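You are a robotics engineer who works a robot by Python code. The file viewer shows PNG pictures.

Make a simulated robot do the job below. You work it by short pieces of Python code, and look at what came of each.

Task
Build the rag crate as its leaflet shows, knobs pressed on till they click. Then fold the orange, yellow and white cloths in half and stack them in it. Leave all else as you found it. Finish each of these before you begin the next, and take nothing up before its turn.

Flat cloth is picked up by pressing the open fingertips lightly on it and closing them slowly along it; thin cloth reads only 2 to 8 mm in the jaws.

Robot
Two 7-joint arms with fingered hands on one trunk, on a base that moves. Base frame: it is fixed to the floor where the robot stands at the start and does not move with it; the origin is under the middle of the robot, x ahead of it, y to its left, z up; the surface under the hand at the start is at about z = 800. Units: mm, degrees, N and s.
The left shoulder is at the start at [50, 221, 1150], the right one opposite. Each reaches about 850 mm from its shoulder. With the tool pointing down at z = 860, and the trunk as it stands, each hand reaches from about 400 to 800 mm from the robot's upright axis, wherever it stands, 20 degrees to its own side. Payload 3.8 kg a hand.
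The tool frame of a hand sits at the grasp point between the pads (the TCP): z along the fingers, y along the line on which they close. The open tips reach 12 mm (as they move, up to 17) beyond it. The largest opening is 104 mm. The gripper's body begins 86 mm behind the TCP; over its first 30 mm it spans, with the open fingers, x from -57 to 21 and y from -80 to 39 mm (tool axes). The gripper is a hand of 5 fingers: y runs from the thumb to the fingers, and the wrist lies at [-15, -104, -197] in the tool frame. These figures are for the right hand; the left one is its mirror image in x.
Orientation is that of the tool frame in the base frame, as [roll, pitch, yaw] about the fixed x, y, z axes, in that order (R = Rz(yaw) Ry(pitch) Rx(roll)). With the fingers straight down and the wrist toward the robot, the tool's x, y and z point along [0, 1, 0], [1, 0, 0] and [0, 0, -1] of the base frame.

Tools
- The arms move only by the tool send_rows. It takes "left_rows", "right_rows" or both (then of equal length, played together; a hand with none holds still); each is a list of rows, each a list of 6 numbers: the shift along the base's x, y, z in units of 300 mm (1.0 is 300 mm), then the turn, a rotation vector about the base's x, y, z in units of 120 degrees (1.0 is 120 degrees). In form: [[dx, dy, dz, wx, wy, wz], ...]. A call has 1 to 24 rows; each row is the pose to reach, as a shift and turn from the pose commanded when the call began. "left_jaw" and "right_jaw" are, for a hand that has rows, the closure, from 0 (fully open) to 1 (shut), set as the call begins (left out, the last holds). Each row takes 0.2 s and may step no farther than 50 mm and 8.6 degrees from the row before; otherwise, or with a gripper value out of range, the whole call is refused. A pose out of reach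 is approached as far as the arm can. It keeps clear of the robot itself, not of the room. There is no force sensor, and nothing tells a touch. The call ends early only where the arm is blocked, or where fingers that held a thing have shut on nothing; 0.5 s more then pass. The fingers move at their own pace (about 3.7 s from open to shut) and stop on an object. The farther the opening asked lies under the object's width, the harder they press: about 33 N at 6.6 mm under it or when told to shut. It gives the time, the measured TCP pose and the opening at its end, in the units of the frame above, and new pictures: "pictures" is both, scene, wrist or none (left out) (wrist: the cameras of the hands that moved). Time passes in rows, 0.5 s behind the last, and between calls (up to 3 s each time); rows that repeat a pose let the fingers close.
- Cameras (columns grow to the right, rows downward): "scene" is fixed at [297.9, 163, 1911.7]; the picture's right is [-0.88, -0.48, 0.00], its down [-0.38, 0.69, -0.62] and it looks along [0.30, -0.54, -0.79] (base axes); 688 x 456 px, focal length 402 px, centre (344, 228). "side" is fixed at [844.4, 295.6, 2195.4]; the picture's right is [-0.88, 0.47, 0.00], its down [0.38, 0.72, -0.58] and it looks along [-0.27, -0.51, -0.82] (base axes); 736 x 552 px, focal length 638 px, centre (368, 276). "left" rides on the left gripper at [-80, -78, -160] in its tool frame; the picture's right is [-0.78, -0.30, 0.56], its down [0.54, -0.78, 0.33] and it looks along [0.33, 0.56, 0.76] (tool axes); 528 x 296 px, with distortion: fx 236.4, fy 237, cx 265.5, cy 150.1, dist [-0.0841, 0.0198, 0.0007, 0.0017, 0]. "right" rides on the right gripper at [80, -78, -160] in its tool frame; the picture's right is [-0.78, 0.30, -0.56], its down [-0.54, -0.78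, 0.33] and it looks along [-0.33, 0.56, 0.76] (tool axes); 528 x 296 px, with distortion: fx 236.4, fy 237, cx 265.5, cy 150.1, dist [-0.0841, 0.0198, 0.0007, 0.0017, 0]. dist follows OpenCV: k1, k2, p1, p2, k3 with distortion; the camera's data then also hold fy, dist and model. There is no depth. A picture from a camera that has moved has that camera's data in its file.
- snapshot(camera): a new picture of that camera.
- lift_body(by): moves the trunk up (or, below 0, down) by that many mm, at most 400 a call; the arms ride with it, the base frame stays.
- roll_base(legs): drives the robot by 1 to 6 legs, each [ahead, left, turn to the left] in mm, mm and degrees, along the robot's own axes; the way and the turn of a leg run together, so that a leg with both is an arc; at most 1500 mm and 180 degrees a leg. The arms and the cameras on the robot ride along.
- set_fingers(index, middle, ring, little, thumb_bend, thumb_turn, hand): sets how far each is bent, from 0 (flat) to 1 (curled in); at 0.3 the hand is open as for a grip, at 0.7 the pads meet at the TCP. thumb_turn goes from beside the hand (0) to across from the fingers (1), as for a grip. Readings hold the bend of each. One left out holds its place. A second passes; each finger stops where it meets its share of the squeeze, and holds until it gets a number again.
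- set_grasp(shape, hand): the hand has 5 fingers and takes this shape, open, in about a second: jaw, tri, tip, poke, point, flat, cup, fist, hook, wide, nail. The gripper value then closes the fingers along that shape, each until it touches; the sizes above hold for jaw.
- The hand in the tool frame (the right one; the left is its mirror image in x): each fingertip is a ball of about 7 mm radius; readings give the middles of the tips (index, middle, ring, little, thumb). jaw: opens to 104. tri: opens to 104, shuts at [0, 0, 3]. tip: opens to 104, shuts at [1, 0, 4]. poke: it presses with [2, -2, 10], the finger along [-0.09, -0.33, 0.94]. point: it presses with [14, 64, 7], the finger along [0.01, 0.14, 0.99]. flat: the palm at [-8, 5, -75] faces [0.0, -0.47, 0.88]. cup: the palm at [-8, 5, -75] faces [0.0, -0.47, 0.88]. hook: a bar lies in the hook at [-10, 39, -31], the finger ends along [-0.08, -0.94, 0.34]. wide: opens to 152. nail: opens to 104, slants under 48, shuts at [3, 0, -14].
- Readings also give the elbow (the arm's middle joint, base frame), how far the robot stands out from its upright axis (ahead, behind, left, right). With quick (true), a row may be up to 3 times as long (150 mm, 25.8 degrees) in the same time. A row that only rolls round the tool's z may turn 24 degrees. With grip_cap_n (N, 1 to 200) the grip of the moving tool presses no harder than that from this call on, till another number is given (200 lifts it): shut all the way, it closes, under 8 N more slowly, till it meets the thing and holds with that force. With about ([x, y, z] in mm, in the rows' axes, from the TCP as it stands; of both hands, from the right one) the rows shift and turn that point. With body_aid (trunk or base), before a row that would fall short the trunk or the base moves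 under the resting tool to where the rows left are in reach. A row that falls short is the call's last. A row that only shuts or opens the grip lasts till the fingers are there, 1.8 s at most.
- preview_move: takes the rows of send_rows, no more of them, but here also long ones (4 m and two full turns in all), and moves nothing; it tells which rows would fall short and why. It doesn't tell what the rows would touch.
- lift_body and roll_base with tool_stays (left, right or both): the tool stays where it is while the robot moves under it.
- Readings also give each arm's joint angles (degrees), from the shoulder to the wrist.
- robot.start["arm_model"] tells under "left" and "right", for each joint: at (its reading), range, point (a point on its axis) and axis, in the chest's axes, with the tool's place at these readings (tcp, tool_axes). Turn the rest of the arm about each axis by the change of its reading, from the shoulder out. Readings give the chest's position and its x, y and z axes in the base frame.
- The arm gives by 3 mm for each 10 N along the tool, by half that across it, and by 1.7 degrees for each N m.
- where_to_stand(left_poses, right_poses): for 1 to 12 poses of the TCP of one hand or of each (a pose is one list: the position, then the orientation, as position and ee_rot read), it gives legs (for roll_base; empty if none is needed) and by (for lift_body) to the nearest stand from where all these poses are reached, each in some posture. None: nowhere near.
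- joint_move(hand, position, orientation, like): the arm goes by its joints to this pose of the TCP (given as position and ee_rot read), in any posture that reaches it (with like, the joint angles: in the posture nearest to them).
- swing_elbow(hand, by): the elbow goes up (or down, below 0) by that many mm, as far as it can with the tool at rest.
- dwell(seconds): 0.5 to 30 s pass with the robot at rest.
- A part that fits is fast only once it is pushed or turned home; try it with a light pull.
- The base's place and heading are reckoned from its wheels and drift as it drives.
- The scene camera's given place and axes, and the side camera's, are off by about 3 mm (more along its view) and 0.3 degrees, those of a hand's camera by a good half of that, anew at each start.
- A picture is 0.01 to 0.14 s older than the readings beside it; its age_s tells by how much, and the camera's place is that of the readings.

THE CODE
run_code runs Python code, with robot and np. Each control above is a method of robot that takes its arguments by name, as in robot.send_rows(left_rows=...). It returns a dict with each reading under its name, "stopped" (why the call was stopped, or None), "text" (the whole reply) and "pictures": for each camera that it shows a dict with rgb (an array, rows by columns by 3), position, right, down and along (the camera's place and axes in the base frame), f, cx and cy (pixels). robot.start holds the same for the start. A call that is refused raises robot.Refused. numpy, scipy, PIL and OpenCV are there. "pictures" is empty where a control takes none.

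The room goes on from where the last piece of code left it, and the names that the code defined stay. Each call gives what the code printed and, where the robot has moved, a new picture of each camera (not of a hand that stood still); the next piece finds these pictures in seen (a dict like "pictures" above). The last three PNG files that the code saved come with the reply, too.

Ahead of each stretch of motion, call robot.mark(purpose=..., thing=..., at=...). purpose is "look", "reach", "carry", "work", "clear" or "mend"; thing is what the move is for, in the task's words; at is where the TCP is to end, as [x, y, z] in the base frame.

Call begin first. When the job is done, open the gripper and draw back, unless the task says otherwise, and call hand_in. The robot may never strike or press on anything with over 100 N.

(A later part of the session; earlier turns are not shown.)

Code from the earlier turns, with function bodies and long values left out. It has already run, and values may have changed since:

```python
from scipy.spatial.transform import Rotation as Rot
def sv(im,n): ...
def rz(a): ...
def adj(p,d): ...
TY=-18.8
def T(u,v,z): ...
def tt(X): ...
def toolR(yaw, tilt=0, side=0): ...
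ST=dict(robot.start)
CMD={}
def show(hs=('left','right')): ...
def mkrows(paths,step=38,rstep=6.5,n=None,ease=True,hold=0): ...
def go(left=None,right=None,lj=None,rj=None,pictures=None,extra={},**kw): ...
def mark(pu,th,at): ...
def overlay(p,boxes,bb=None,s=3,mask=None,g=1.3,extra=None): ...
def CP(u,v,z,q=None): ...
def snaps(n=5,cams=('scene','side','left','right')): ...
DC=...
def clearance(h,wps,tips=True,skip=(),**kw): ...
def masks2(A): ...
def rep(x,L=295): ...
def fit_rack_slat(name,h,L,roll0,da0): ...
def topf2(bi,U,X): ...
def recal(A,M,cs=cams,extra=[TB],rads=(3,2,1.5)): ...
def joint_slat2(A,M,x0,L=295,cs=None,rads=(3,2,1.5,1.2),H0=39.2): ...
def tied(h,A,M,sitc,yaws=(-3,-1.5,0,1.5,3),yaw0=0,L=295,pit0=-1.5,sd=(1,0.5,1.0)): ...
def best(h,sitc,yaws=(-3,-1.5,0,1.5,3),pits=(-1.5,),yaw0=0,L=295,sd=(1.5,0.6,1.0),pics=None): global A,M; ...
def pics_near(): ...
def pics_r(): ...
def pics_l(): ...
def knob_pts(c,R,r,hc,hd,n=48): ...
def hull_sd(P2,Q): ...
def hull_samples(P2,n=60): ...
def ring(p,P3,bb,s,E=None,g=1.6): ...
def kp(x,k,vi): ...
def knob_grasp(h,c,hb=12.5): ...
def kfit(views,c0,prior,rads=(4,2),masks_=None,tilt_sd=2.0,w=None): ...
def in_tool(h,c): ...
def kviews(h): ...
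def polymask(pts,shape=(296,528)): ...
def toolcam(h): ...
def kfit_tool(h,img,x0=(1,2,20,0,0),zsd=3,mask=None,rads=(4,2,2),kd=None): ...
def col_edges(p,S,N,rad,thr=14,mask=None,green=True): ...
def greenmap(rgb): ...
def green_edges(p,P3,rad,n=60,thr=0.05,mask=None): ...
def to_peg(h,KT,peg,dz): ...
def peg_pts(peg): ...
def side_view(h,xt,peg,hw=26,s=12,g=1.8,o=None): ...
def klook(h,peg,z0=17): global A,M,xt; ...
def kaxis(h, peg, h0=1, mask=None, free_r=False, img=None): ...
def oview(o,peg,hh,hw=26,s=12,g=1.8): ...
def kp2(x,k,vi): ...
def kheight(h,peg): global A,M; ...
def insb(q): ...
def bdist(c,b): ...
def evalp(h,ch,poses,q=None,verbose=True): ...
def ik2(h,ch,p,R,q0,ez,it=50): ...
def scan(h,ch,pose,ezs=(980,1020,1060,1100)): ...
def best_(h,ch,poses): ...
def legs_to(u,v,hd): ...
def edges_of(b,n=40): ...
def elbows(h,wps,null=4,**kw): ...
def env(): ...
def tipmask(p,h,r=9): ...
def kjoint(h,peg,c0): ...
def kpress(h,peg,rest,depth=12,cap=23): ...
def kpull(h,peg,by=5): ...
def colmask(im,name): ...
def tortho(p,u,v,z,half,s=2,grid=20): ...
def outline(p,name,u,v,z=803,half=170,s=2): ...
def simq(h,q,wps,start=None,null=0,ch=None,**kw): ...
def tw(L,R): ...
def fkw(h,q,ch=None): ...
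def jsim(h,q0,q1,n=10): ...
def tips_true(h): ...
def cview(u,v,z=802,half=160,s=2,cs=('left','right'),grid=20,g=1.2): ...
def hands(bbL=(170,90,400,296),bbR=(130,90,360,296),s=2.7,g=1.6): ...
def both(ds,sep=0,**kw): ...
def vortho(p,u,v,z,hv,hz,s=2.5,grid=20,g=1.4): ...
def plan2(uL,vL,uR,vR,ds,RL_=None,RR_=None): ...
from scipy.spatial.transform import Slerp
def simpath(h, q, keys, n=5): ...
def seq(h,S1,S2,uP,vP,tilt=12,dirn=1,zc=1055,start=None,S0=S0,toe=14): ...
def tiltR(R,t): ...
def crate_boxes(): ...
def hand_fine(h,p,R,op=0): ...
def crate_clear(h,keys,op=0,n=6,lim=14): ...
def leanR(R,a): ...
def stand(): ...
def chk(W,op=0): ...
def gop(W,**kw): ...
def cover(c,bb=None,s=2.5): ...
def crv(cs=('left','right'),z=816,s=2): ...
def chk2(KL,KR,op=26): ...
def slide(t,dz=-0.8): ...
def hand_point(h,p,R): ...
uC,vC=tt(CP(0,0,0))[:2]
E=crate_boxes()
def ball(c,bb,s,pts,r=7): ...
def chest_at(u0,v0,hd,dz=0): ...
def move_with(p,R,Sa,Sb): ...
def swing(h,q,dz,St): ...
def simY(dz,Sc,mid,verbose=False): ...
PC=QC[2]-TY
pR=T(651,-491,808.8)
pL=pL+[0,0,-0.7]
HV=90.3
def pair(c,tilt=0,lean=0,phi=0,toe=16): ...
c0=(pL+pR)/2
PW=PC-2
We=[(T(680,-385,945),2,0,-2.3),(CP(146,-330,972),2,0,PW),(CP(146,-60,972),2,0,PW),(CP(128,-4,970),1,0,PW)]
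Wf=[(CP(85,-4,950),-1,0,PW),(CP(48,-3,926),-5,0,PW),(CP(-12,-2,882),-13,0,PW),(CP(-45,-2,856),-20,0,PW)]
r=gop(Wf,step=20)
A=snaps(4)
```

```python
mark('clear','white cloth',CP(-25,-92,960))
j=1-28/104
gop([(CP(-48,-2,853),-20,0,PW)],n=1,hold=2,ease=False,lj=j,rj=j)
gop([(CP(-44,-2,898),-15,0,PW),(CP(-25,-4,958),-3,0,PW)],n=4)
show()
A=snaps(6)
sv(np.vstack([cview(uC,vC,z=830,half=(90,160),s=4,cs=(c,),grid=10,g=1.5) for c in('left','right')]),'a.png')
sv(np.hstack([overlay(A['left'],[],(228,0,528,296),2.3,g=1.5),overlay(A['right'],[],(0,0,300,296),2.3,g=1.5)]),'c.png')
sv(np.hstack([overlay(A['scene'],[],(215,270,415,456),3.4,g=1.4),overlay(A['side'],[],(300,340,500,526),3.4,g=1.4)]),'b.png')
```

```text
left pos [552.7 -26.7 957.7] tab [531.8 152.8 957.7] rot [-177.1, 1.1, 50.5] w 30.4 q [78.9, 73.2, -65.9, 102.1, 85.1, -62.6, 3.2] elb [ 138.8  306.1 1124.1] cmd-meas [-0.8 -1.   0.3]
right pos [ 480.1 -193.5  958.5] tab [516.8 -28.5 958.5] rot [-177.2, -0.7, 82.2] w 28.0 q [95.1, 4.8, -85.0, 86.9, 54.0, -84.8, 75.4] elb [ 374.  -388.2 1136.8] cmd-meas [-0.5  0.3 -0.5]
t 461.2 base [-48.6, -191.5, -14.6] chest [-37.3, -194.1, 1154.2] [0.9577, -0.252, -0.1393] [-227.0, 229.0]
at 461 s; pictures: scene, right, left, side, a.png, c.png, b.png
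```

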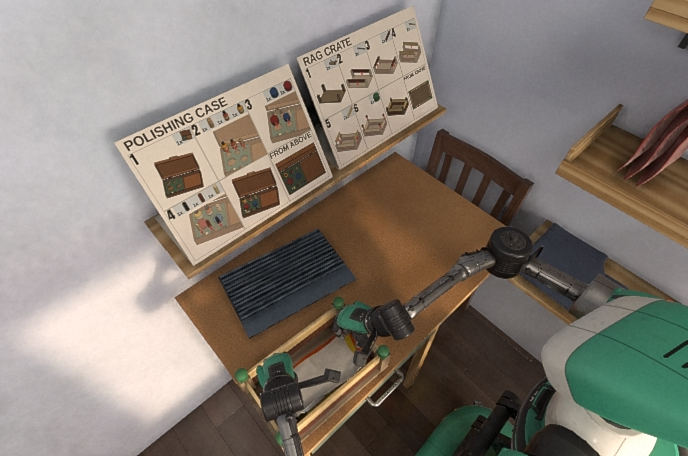

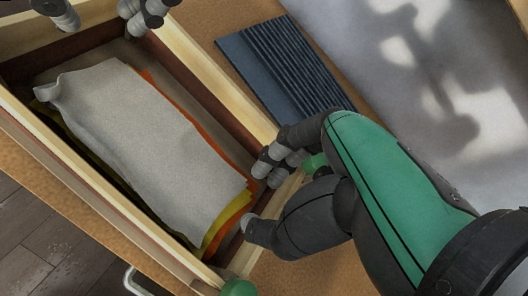

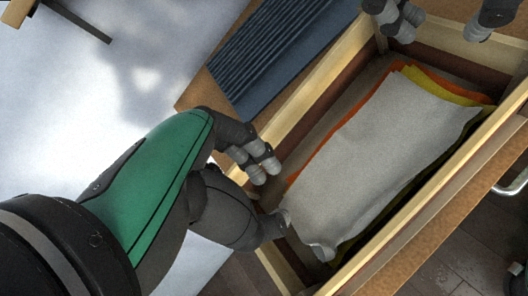

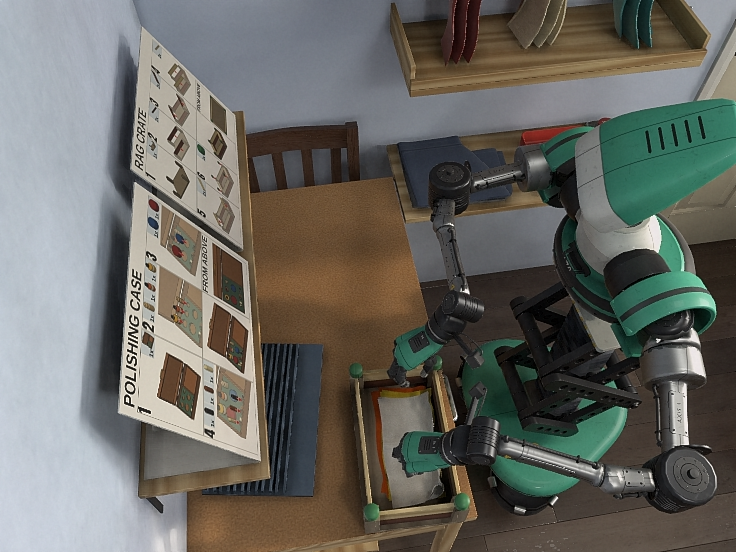

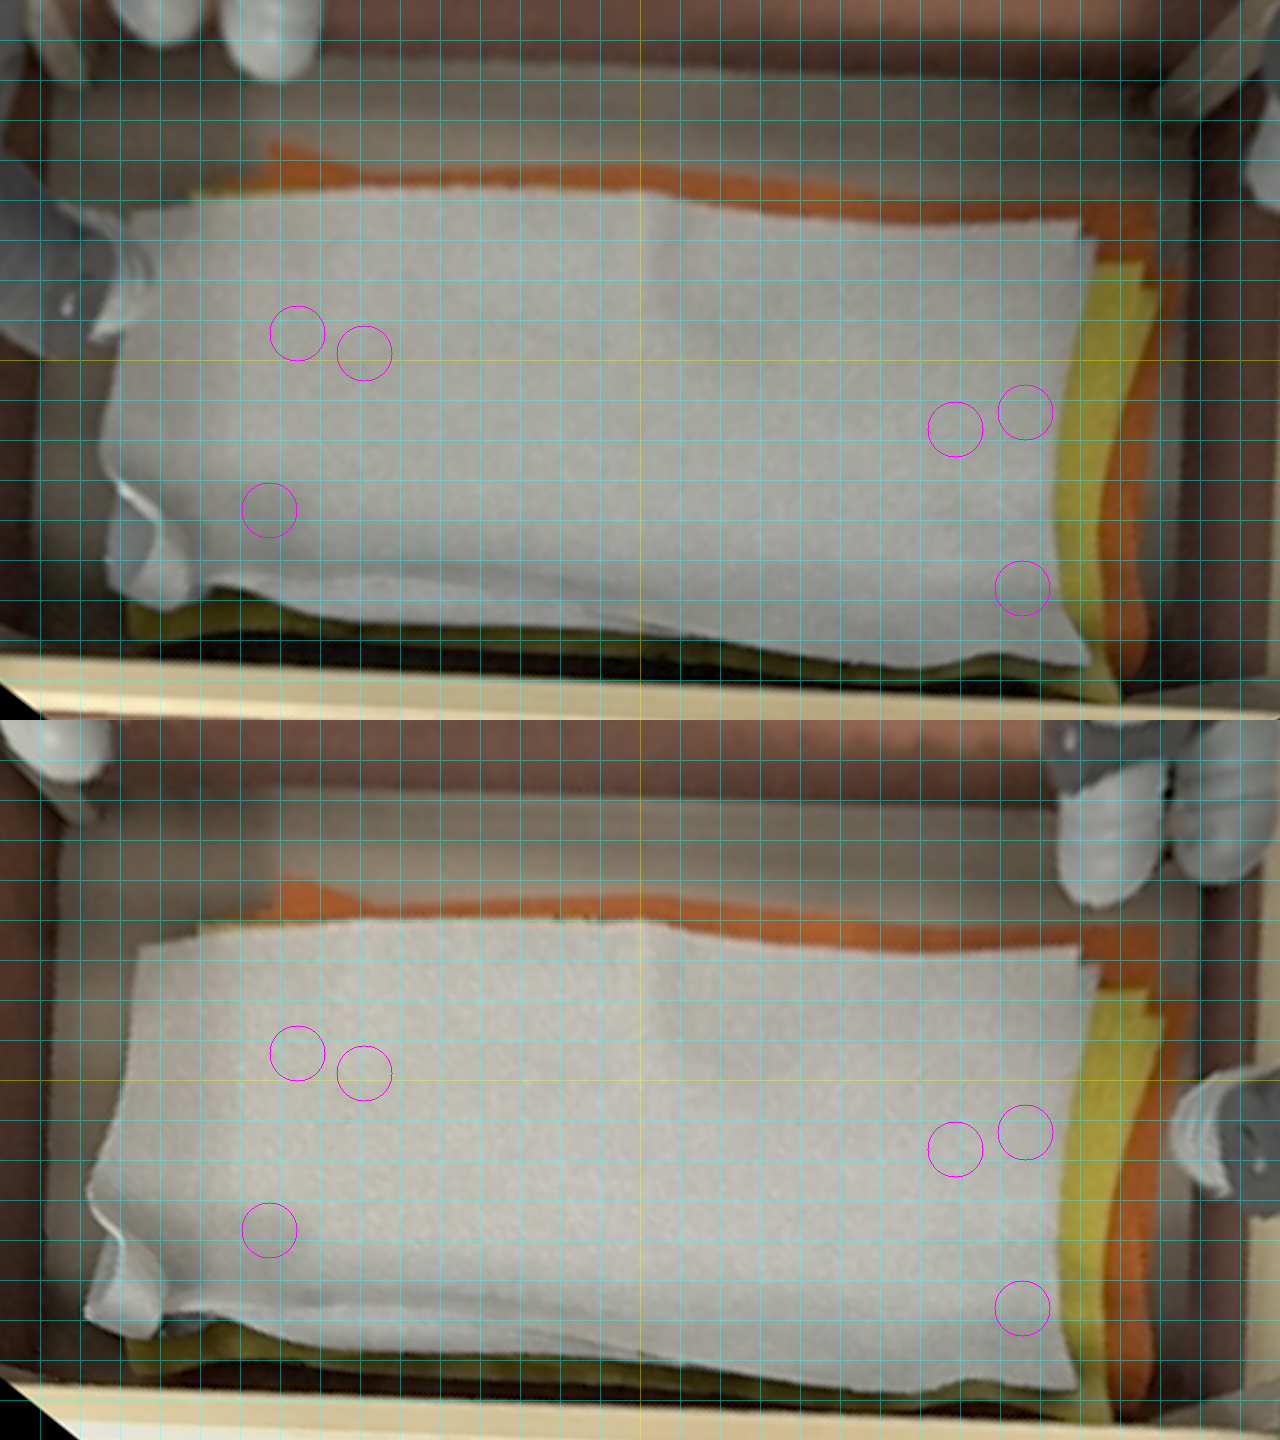

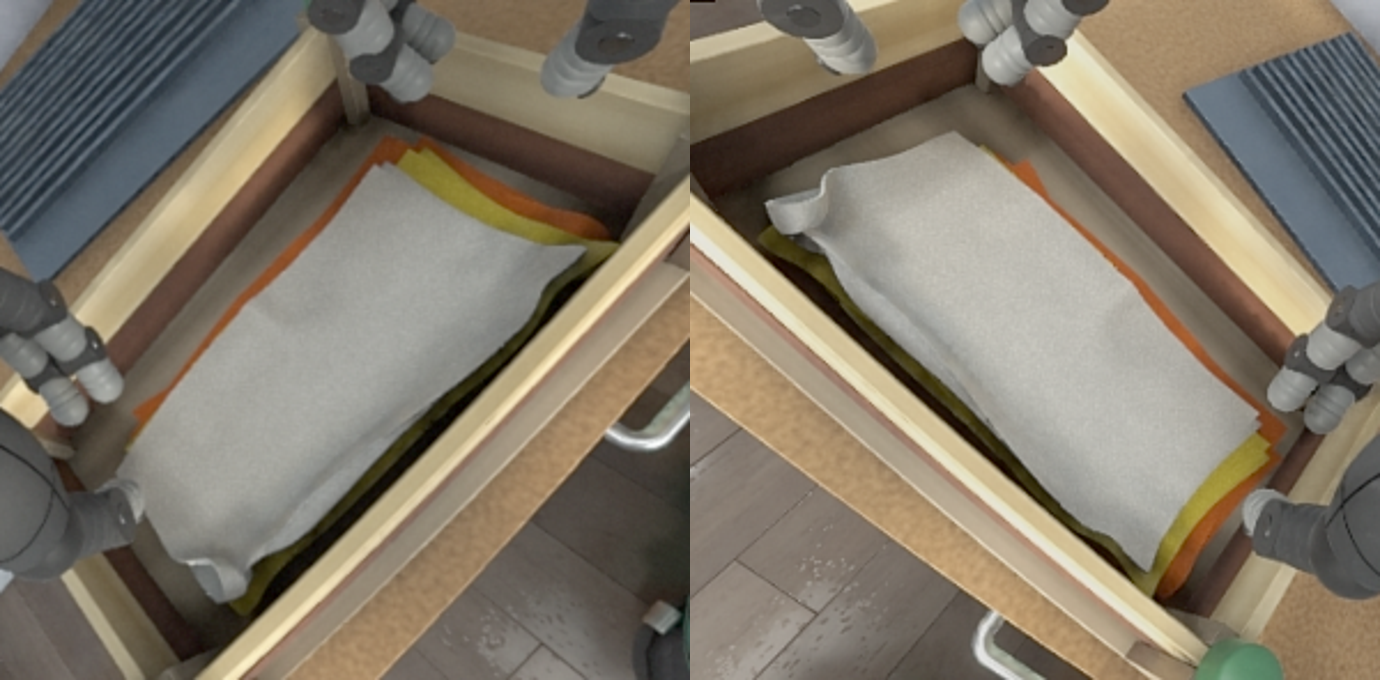

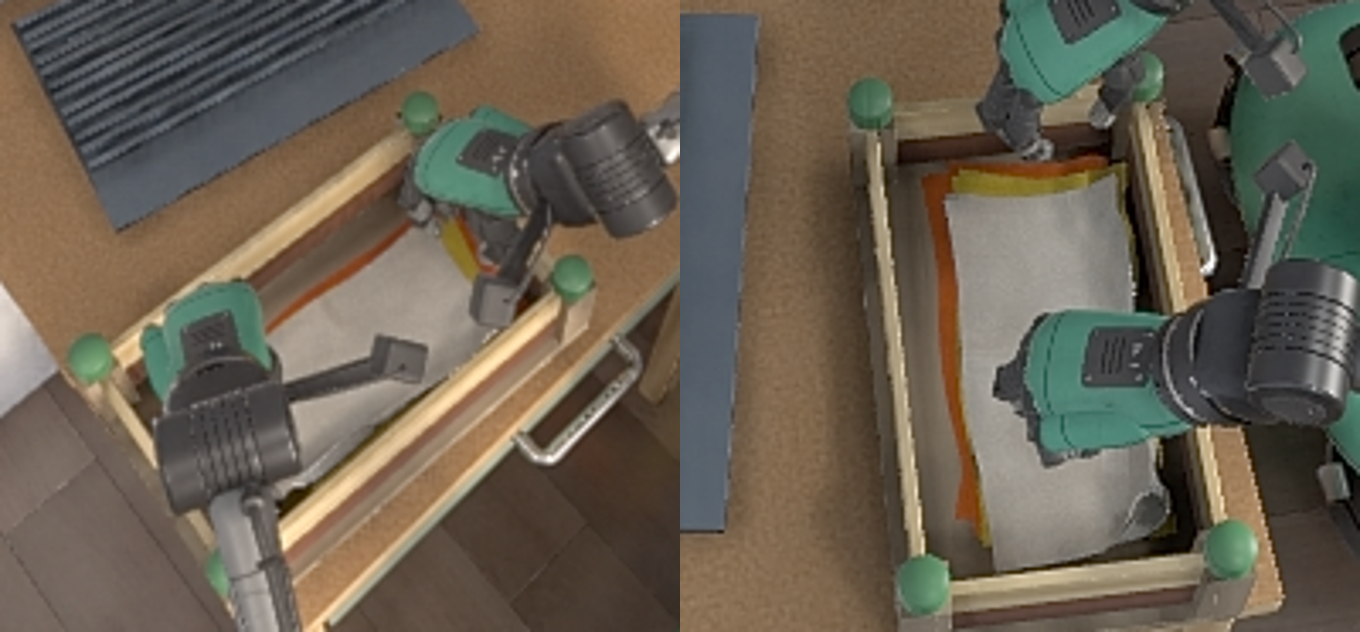

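```python
show()
A=snaps(8)
L_,R__,S_,D_=[adj(A[c],DC[c]) for c in('left','right','scene','side')]
ims=[overlay(A['left'],[],(280,210,360,290),5.5,g=1.7),overlay(A['right'],[],(15,50,95,130),5.5,g=1.7),overlay(A['side'],[],(415,465,465,515),8.8,g=1.7)]
sv(np.hstack(ims),'a.png')
sv(np.vstack([np.hstack([cview(505,180,z=z_,half=(40,40),s=4,cs=(c,),grid=10,g=1.6) for c in('left','right','side','scene')]) for z_ in(830,845,860)]),'b.png')
for c in A: print(c,np.round(tt(adj(A[c],DC[c])['position'])))
```

```text
left pos [552.7 -26.7 957.7] tab [531.8 152.8 957.7] rot [-177.1, 1.1, 50.5] w 30.4 q [78.9, 73.2, -65.9, 102.1, 85.1, -62.6, 3.2] elb [ 138.8  306.1 1124.1] cmd-meas [-0.8 -1.   0.3]
right pos [ 480.1 -193.5  958.5] tab [516.8 -28.5 958.5] rot [-177.2, -0.7, 82.2] w 28.0 q [95.1, 4.8, -85.0, 86.9, 54.0, -84.8, 75.4] elb [ 374.  -388.2 1136.8] cmd-meas [-0.5  0.3 -0.5]
t 461.2 base [-48.6, -191.5, -14.6] chest [-37.3, -194.1, 1154.2] [0.9577, -0.252, -0.1393] [-227.0, 229.0]
scene [ 232.  253. 1910.]
side [ 704.  553. 2198.]
left [ 439.  104. 1126.]
right [ 431.   38. 1120.]
at 461 s; pictures: a.png, b.png
```

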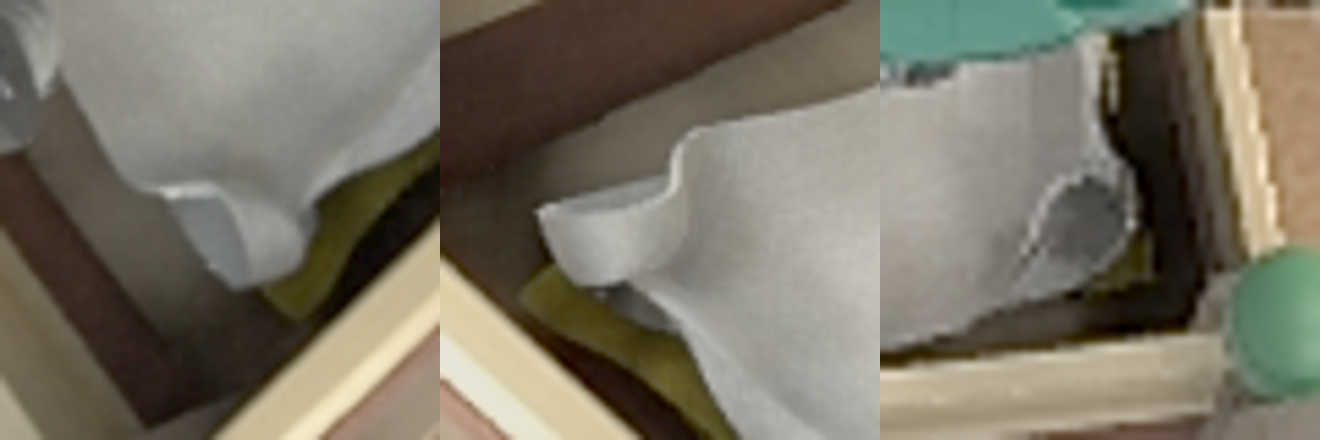

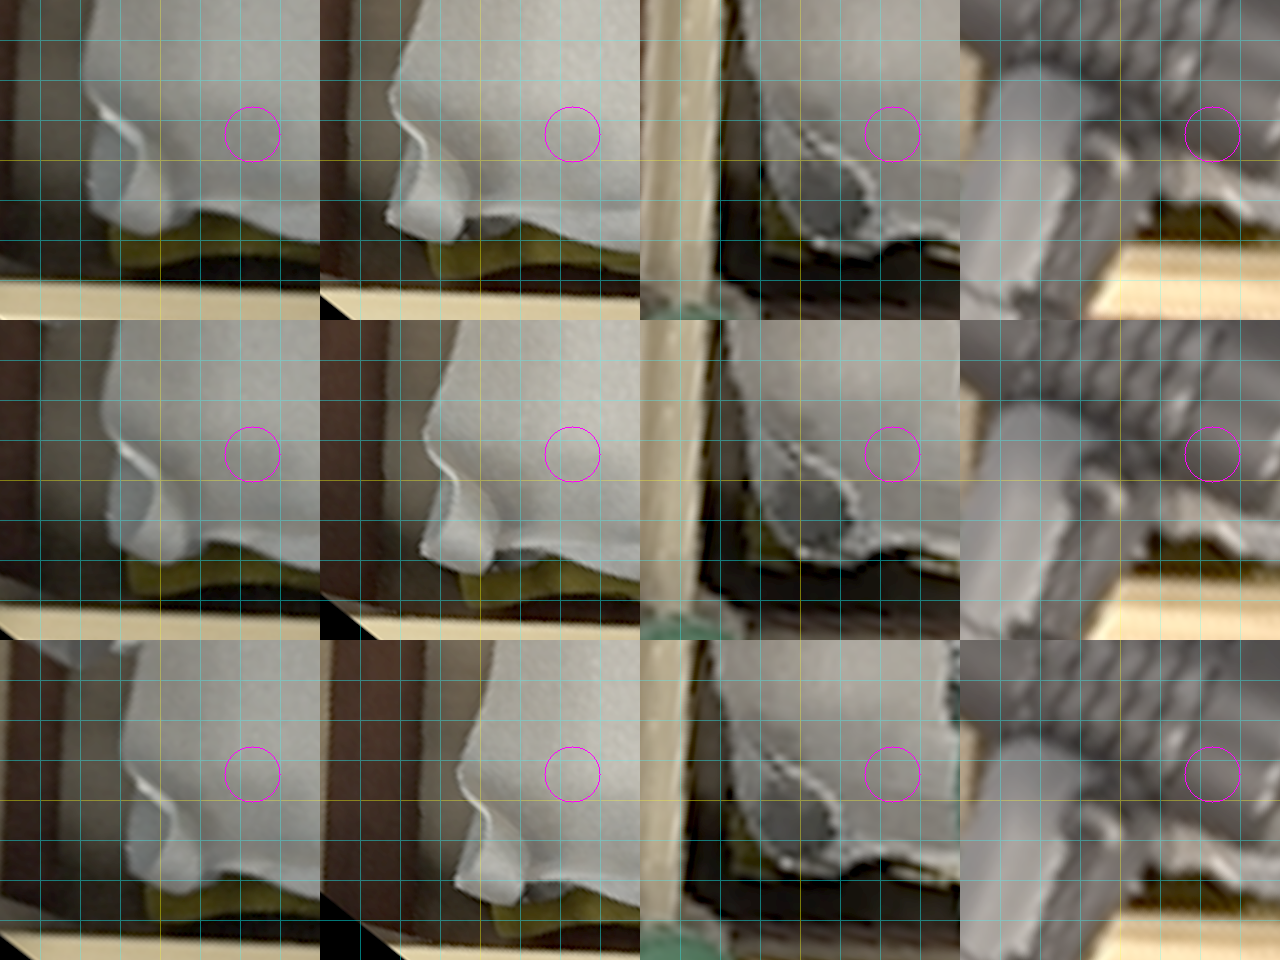

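```python
res=[]
for toe in(0,8,16,24):
  for ln in(15,22,30):
    for tl in(-22,-14,-6):
        Rk=leanR(tiltR(toolR(TY+PC-toe),tl),ln)
        P_=[T(496,150,880),T(496,152,853),T(496,182,850),T(496,195,838)]
        S=[x for p in P_ for x in hand_fine('left',p+T(3,-6,2),Rk,0) if x[0]!='rl']+[('rl',p+T(3,-6,2)+Rk@np.array(f_),9) for p in P_ for f_ in ST['left_fingertips'][2:4]]
        c1=min((bdist(c,E[k])-r,n,k) for n,c,r in S for k in E)
        q,o=simpath('left',ST['left_joint angles'],[(*CMD['left'],stand())]+[(p,Rk,stand()) for p in P_],n=2)
        res.append((round(c1[0]),toe,ln,tl,c1[1:],min(x[0] for x in o)))
res.sort(reverse=True)
for x in res[:10]: print(x)
```

```text
(5, 24, 30, -22, ('thumbmid', 'long-1'), 26)
(2, 16, 30, -22, ('lit_p', 'short+1'), 25)
(1, 24, 22, -22, ('lit_p', 'short+1'), 31)
(-2, 8, 30, -22, ('lit_p', 'short+1'), 22)
(-3, 24, 30, -14, ('thumbmid', 'long-1'), 33)
(-3, 24, 22, -14, ('thumbmid', 'long-1'), 38)
(-3, 24, 15, -14, ('thumbmid', 'long-1'), 40)
(-4, 24, 15, -22, ('lit_p', 'short+1'), 35)
(-4, 16, 22, -22, ('lit_p', 'short+1'), 30)
(-4, 0, 30, -22, ('lit_p', 'short+1'), 19)
at 461 s; pictures: none, as the robot has not moved
```

```python
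res=[]
P_=[T(496,150,880),T(496,152,853),T(496,182,850),T(496,194,839)]
for toe in(10,20,30,45,60):
  for ln in(30,38,46):
    for tl in(-38,-30,-22):
        Rk=leanR(tiltR(toolR(TY+PC-toe),tl),ln)
        S=[x for p in P_ for x in hand_fine('left',p+T(3,-6,2),Rk,0) if x[0]!='rl']+[('rl',p+T(3,-6,2)+Rk@np.array(f_),9) for p in P_ for f_ in ST['left_fingertips'][2:4]]
        c1=min((bdist(c,E[k])-r,n,k) for n,c,r in S for k in E)
        fl=min((c[2]-r-830,n) for n,c,r in S if n not in('idx_t','mid_t','thumbtip'))
        q,o=simpath('left',ST['left_joint angles'],[(*CMD['left'],stand())]+[(p,Rk,stand()) for p in P_],n=3)
        res.append((round(c1[0]),toe,ln,tl,c1[1:],min(x[0] for x in o),min(x[2] for x in o),round(fl[0]),fl[1]))
res.sort(reverse=True)
for x in res[:12]: print(x)
```

```text
(12, 60, 46, -38, ('thumbtip', 'post-1+1'), 9, 121, -6, 'mid_p')
(12, 45, 46, -30, ('thumbtip', 'post-1+1'), 14, 134, -3, 'idx_p')
(12, 45, 46, -38, ('thumbtip', 'post-1+1'), 10, 125, -6, 'idx_p')
(12, 45, 38, -38, ('thumbtip', 'post-1+1'), 13, 127, -1, 'idx_p')
(12, 30, 46, -30, ('mid_t', 'short+1'), 13, 137, -1, 'idx_p')
(11, 60, 46, -22, ('thumbtip', 'post-1+1'), 17, 138, 0, 'idx_p')
(11, 60, 46, -30, ('thumbtip', 'post-1+1'), 13, 128, -2, 'idx_p')
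(11, 60, 38, -22, ('thumbtip', 'post-1+1'), 20, 142, 7, 'idx_p')
(11, 60, 38, -30, ('thumbtip', 'post-1+1'), 16, 130, 3, 'mid_p')
(11, 60, 38, -38, ('thumbtip', 'post-1+1'), 11, 121, -2, 'mid_p')
(11, 60, 30, -22, ('thumbtip', 'post-1+1'), 23, 145, 13, 'mid_p')
(11, 60, 30, -30, ('thumbtip', 'post-1+1'), 18, 132, 8, 'mid_p')
at 461 s; pictures: none, as the robot has not moved
```

```python
Rk=leanR(tiltR(toolR(TY+PC-58),-22),30)
Rh=Slerp([0,1],Rot.from_matrix([CMD['left'][1],Rk]))(0.6).as_matrix()
Rr_=tiltR(toolR(TY+14),8)
KL=[(T(518,148,930),Rh),(T(497,148,885),Rk),(T(496,152,854),Rk)]
KL2=[(T(496,182,850),Rk),(T(496,194,840),Rk)]
KR=[(T(510,-100,985),tiltR(toolR(TY+14),4)),(T(500,-160,990),Rr_),(T(495,-175,990),Rr_)]
K_=[(*CMD['left'],stand())]+[(*k,stand()) for k in KL+KL2]
q,o=simpath('left',ST['left_joint angles'],K_); print([x[:3] for x in o],o[-1][4:])
print(crate_clear('left',[(p+T(3,-6,2),R_) for p,R_,_ in K_],op=6,lim=16))
K2=[(*CMD['right'],stand())]+[(*k,stand()) for k in KR]
q,o=simpath('right',ST['right_joint angles'],K2); print([x[:4] for x in o],o[-1][4:])
V=mkrows({'left':KL,'right':KR})
g=[]
for a,b in zip(V['left'],V['right']):
    f=lambda h,x:(CMD[h][0]+x[:3],Rot.from_rotvec(np.radians(x[3:])).as_matrix()@CMD[h][1])
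    g.append(round(min(np.linalg.norm(c1-c2)-r1-r2 for _,c1,r1 in hand_fine('left',*f('left',a)) for _,c2,r2 in hand_fine('right',*f('right',b)))))
print(g)
```

```text
[(31, 6, 207), (23, 6, 171), (24, 6, 152), (27, 6, 152), (28, 6, 147)] ([217, 261, 1093], [79, 55, -77, 79, 82, -86, -35])
{('thumbdist', 'post-1+1'): (9, np.float64(5.0)), ('thumbtip', 'post-1+1'): (8, np.float64(5.0)), ('thumbmid', 'post-1+1'): (11, np.float64(5.0)), ('thumbdist', 'short+1'): (13, np.float64(5.0)), ('thumbmid', 'short+1'): (15, np.float64(5.0)), ('thumbtip', 'short+1'): (14, np.float64(5.0))}
[(29, 6, 113, 'upshelf'), (25, 4, 59, 'upshelf'), (22, 4, 47, 'upshelf')] ([347, -542, 1148], [97, 35, -85, 122, 48, -85, 77])
[26, 41, 57, 75, 92, 108, 123, 139, 158, 182]
at 461 s; pictures: none, as the robot has not moved
```

```python
mark('work','white cloth',T(496,194,840))
r=go(left=KL,right=KR,lj=1-4/104,rj=0); print(r['stopped']); show()
A=snaps(6); tips=tips_true('left'); print([np.round(tt(t),1) for t in tips])
sv(np.hstack([ball('left',(170,90,400,296),3,tips),ball('side',(385,440,475,521),7.63,tips)[:618]]),'a.png')
sv(np.hstack([cview(505,170,z=850,half=(55,55),s=4,cs=(c,),grid=10,g=1.6) for c in('left','side','scene')]),'b.png')
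```

```text
None
left pos [519.2 -14.8 853.3] tab [496.3 153.3 853.3] rot [-143.7, 2.3, 17.2] w 5.0 q [80.6, 52.9, -77.6, 83.5, 82.2, -87.8, -28.4] elb [ 226.7  255.7 1095. ] cmd-meas [-0.7 -1.2  0.7]
right pos [ 411.6 -325.3  990.2] tab [ 494.5 -175.3  990.2] rot [172.1, 1.8, 85.0] w 96.4 q [97.8, 36.1, -85.6, 122.9, 48.1, -84.8, 76.9] elb [ 345.6 -543.6 1149.9] cmd-meas [ 0.6  0.1 -0.2]
t 463.7 base [-48.6, -191.5, -14.6] chest [-37.4, -194.2, 1153.7] [0.9576, -0.2519, -0.1397] [-227.0, 229.0]
[array([491.8, 139.8, 847.2]), array([507.2, 150.5, 847.3]), array([491.3, 157.1, 858.2])]
at 470 s; pictures: scene, right, left, side, a.png, b.png
```

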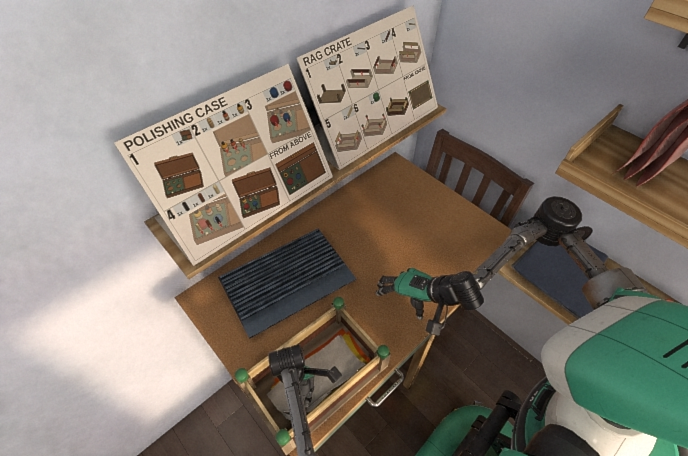

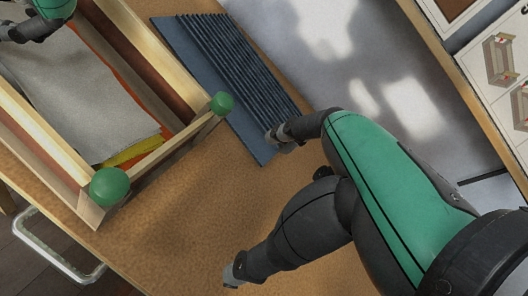

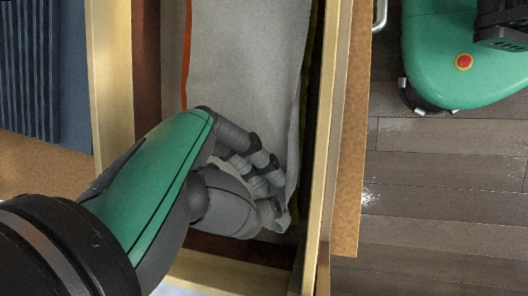

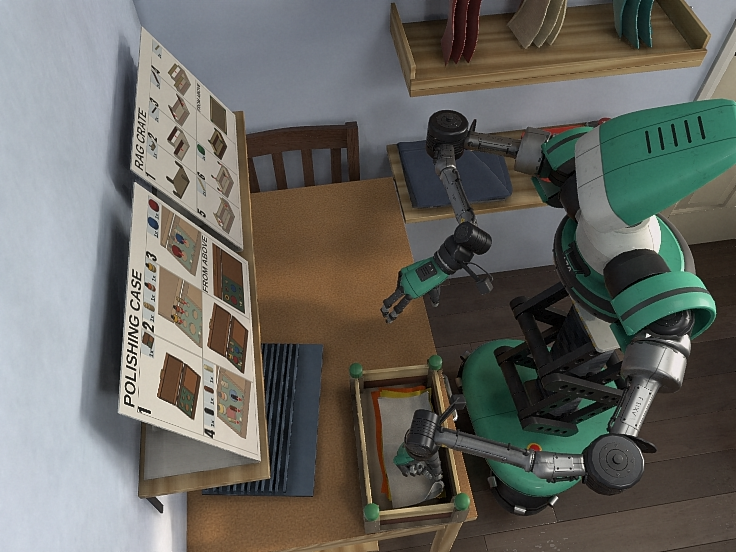

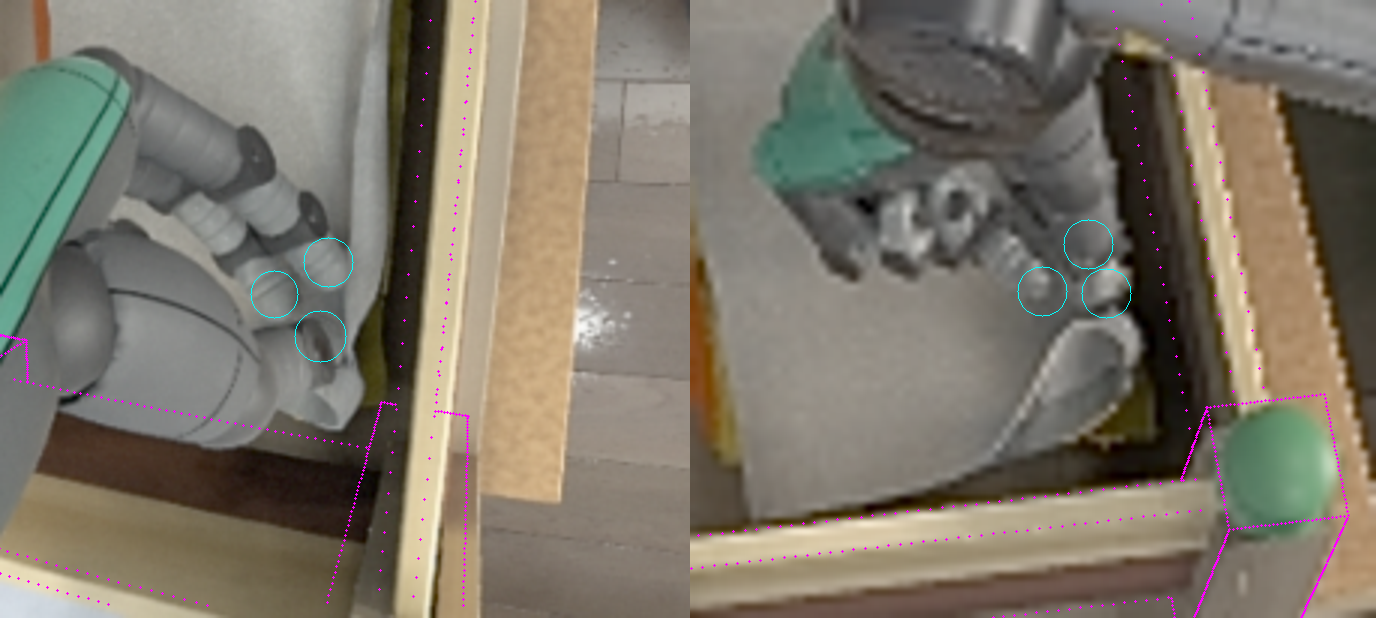

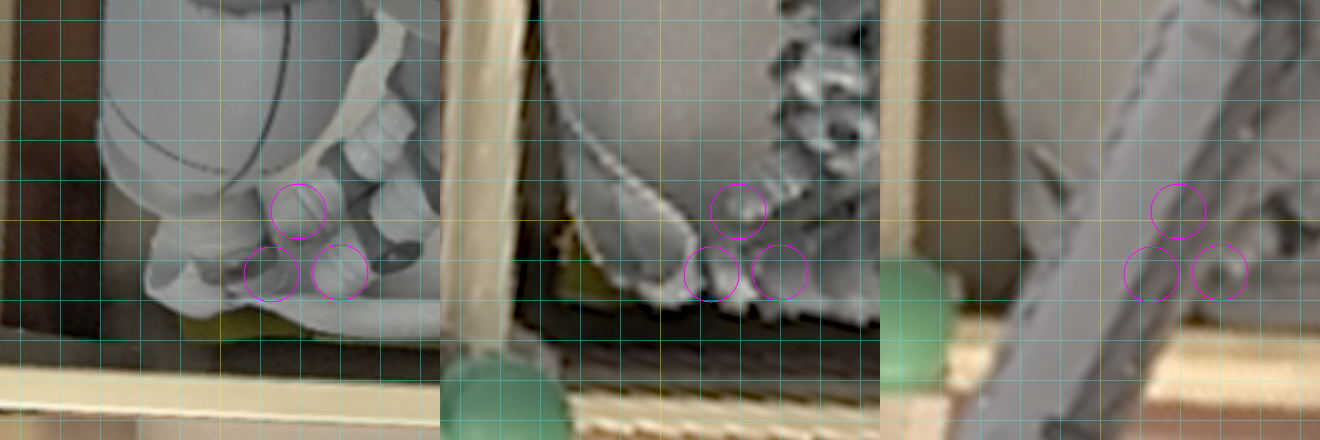

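```python
r=go(left=[(T(497,184,851),Rk),(T(498,195,842),Rk)],n=5,ease=False); print(r['stopped']); show(('left',))
A=snaps(6); tips=tips_true('left'); print([np.round(tt(t),1) for t in tips])
sv(np.hstack([ball('left',(170,90,400,296),3,tips),ball('side',(385,440,475,521),7.63,tips)[:618]]),'a.png')
sv(overlay(A['right'],[],(0,0,260,230),4,g=1.6),'b.png')
```

```text
None
left pos [535.   25.4 841.9] tab [498.3 196.5 841.9] rot [-143.7, 2.3, 17.3] w 5.2 q [79.2, 54.9, -76.8, 78.7, 82.3, -86.3, -35.2] elb [ 218.2  262.2 1093.2] cmd-meas [-0.7 -1.3  0.1]
t 473.7 base [-48.6, -191.5, -14.6] chest [-37.3, -194.3, 1153.6] [0.9576, -0.252, -0.1397] [-227.0, 229.0]
[array([493.8, 183. , 835.8]), array([509.2, 193.7, 835.9]), array([493.3, 200.3, 846.8])]
at 480 s; pictures: scene, left, side, a.png, b.png
```

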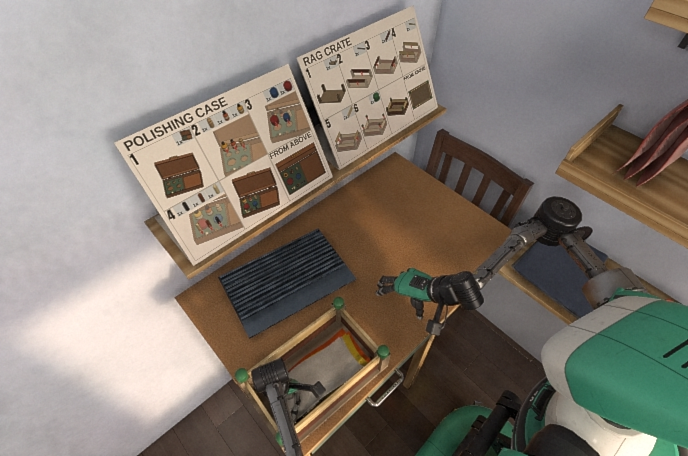

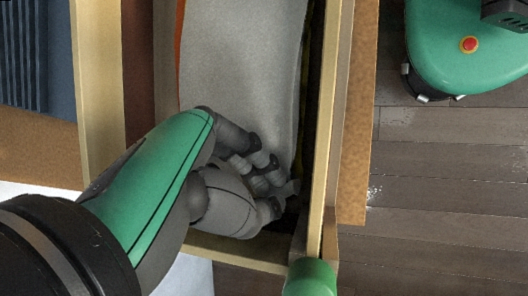

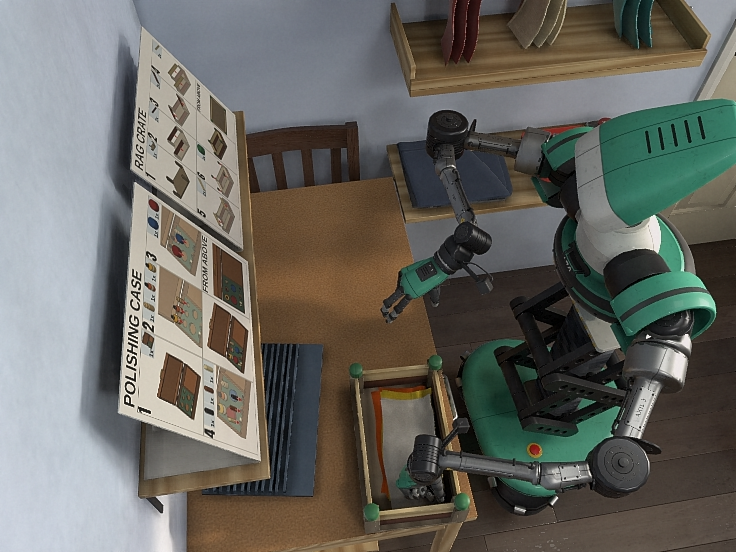

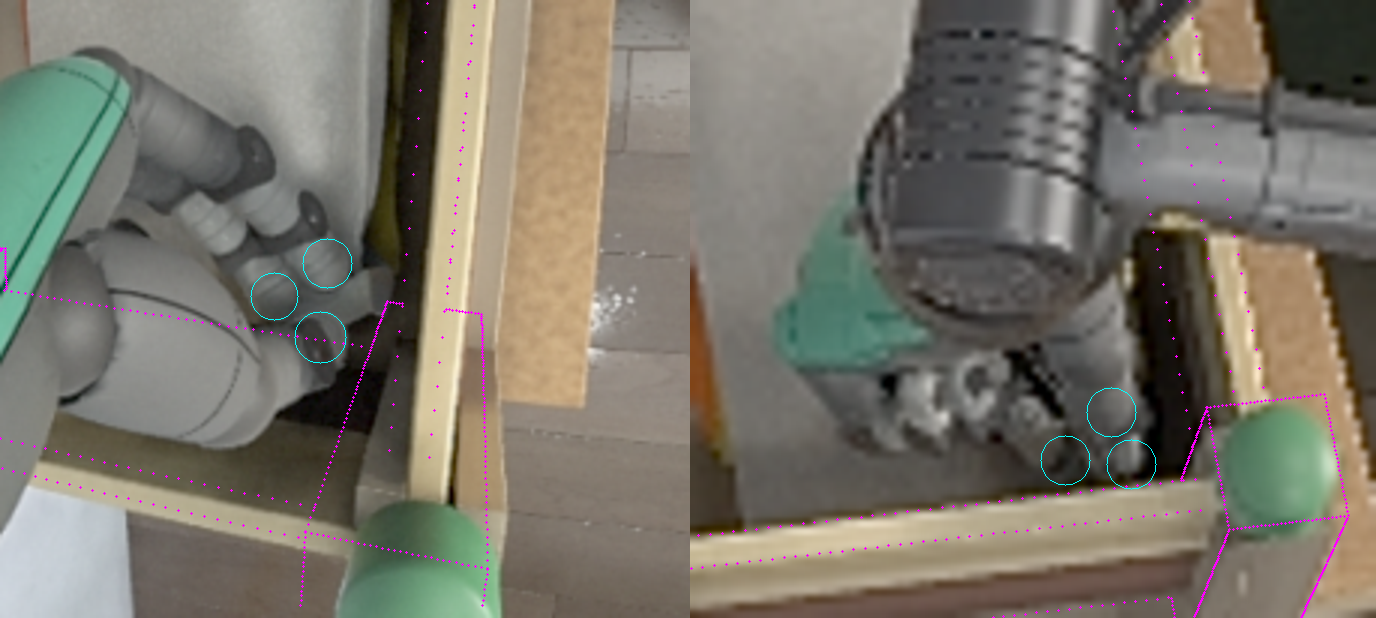

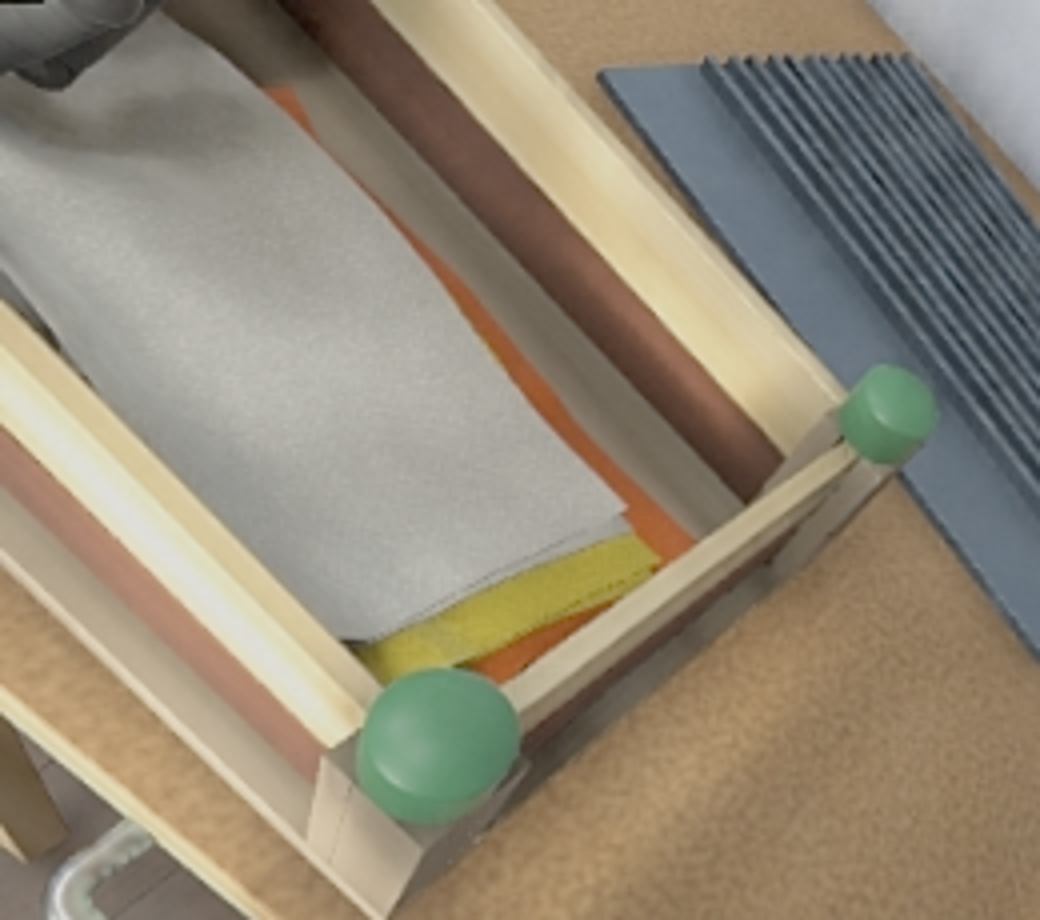

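```python
mark('clear','white cloth',T(500,140,975))
Rl_=tiltR(toolR(TY-14),8)
Rh=Slerp([0,1],Rot.from_matrix([Rk,Rl_]))(0.55).as_matrix()
KL=[(T(500,191,872),Rk),(T(506,168,925),Rk),(T(505,140,975),Rh)]
K_=[(*CMD['left'],stand())]+[(*k,stand()) for k in KL]
print([x[:3] for x in simpath('left',ST['left_joint angles'],K_)[1]],crate_clear('left',[(p+T(3,-6,2),R_) for p,R_,_ in K_],op=6,lim=12))
r=go(left=KL,step=34); print(r['stopped']); show(('left',))
A=snaps(8)
sv(np.vstack([cview(uC,vC,z=828,half=(90,160),s=4,cs=(c,),grid=10,g=1.5) for c in('left','side')]),'a.png')
sv(np.hstack([overlay(A['left'],[],(200,60,440,296),2.8,g=1.5),overlay(A['right'],[],(0,0,240,236),2.8,g=1.5)]),'c.png')
```

```text
[(25, 6, 151), (19, 6, 170), (22, 6, 206)] {('thumbdist', 'post-1+1'): (10, np.float64(0.0)), ('thumbtip', 'post-1+1'): (9, np.float64(0.0))}
None
left pos [522.8 -28.7 975.7] tab [504.2 141.3 975.7] rot [-167.7, -4.1, 38.6] w 5.2 q [83.3, 69.7, -65.8, 103.6, 85.4, -76.4, -5.0] elb [ 156.4  300.4 1129.1] cmd-meas [ 0.4 -1.5 -0.7]
t 483.0 base [-48.6, -191.5, -14.6] chest [-38.2, -193.7, 1154.3] [0.9578, -0.2521, -0.1381] [-227.0, 229.0]
at 492 s; pictures: scene, left, side, a.png, c.png
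```

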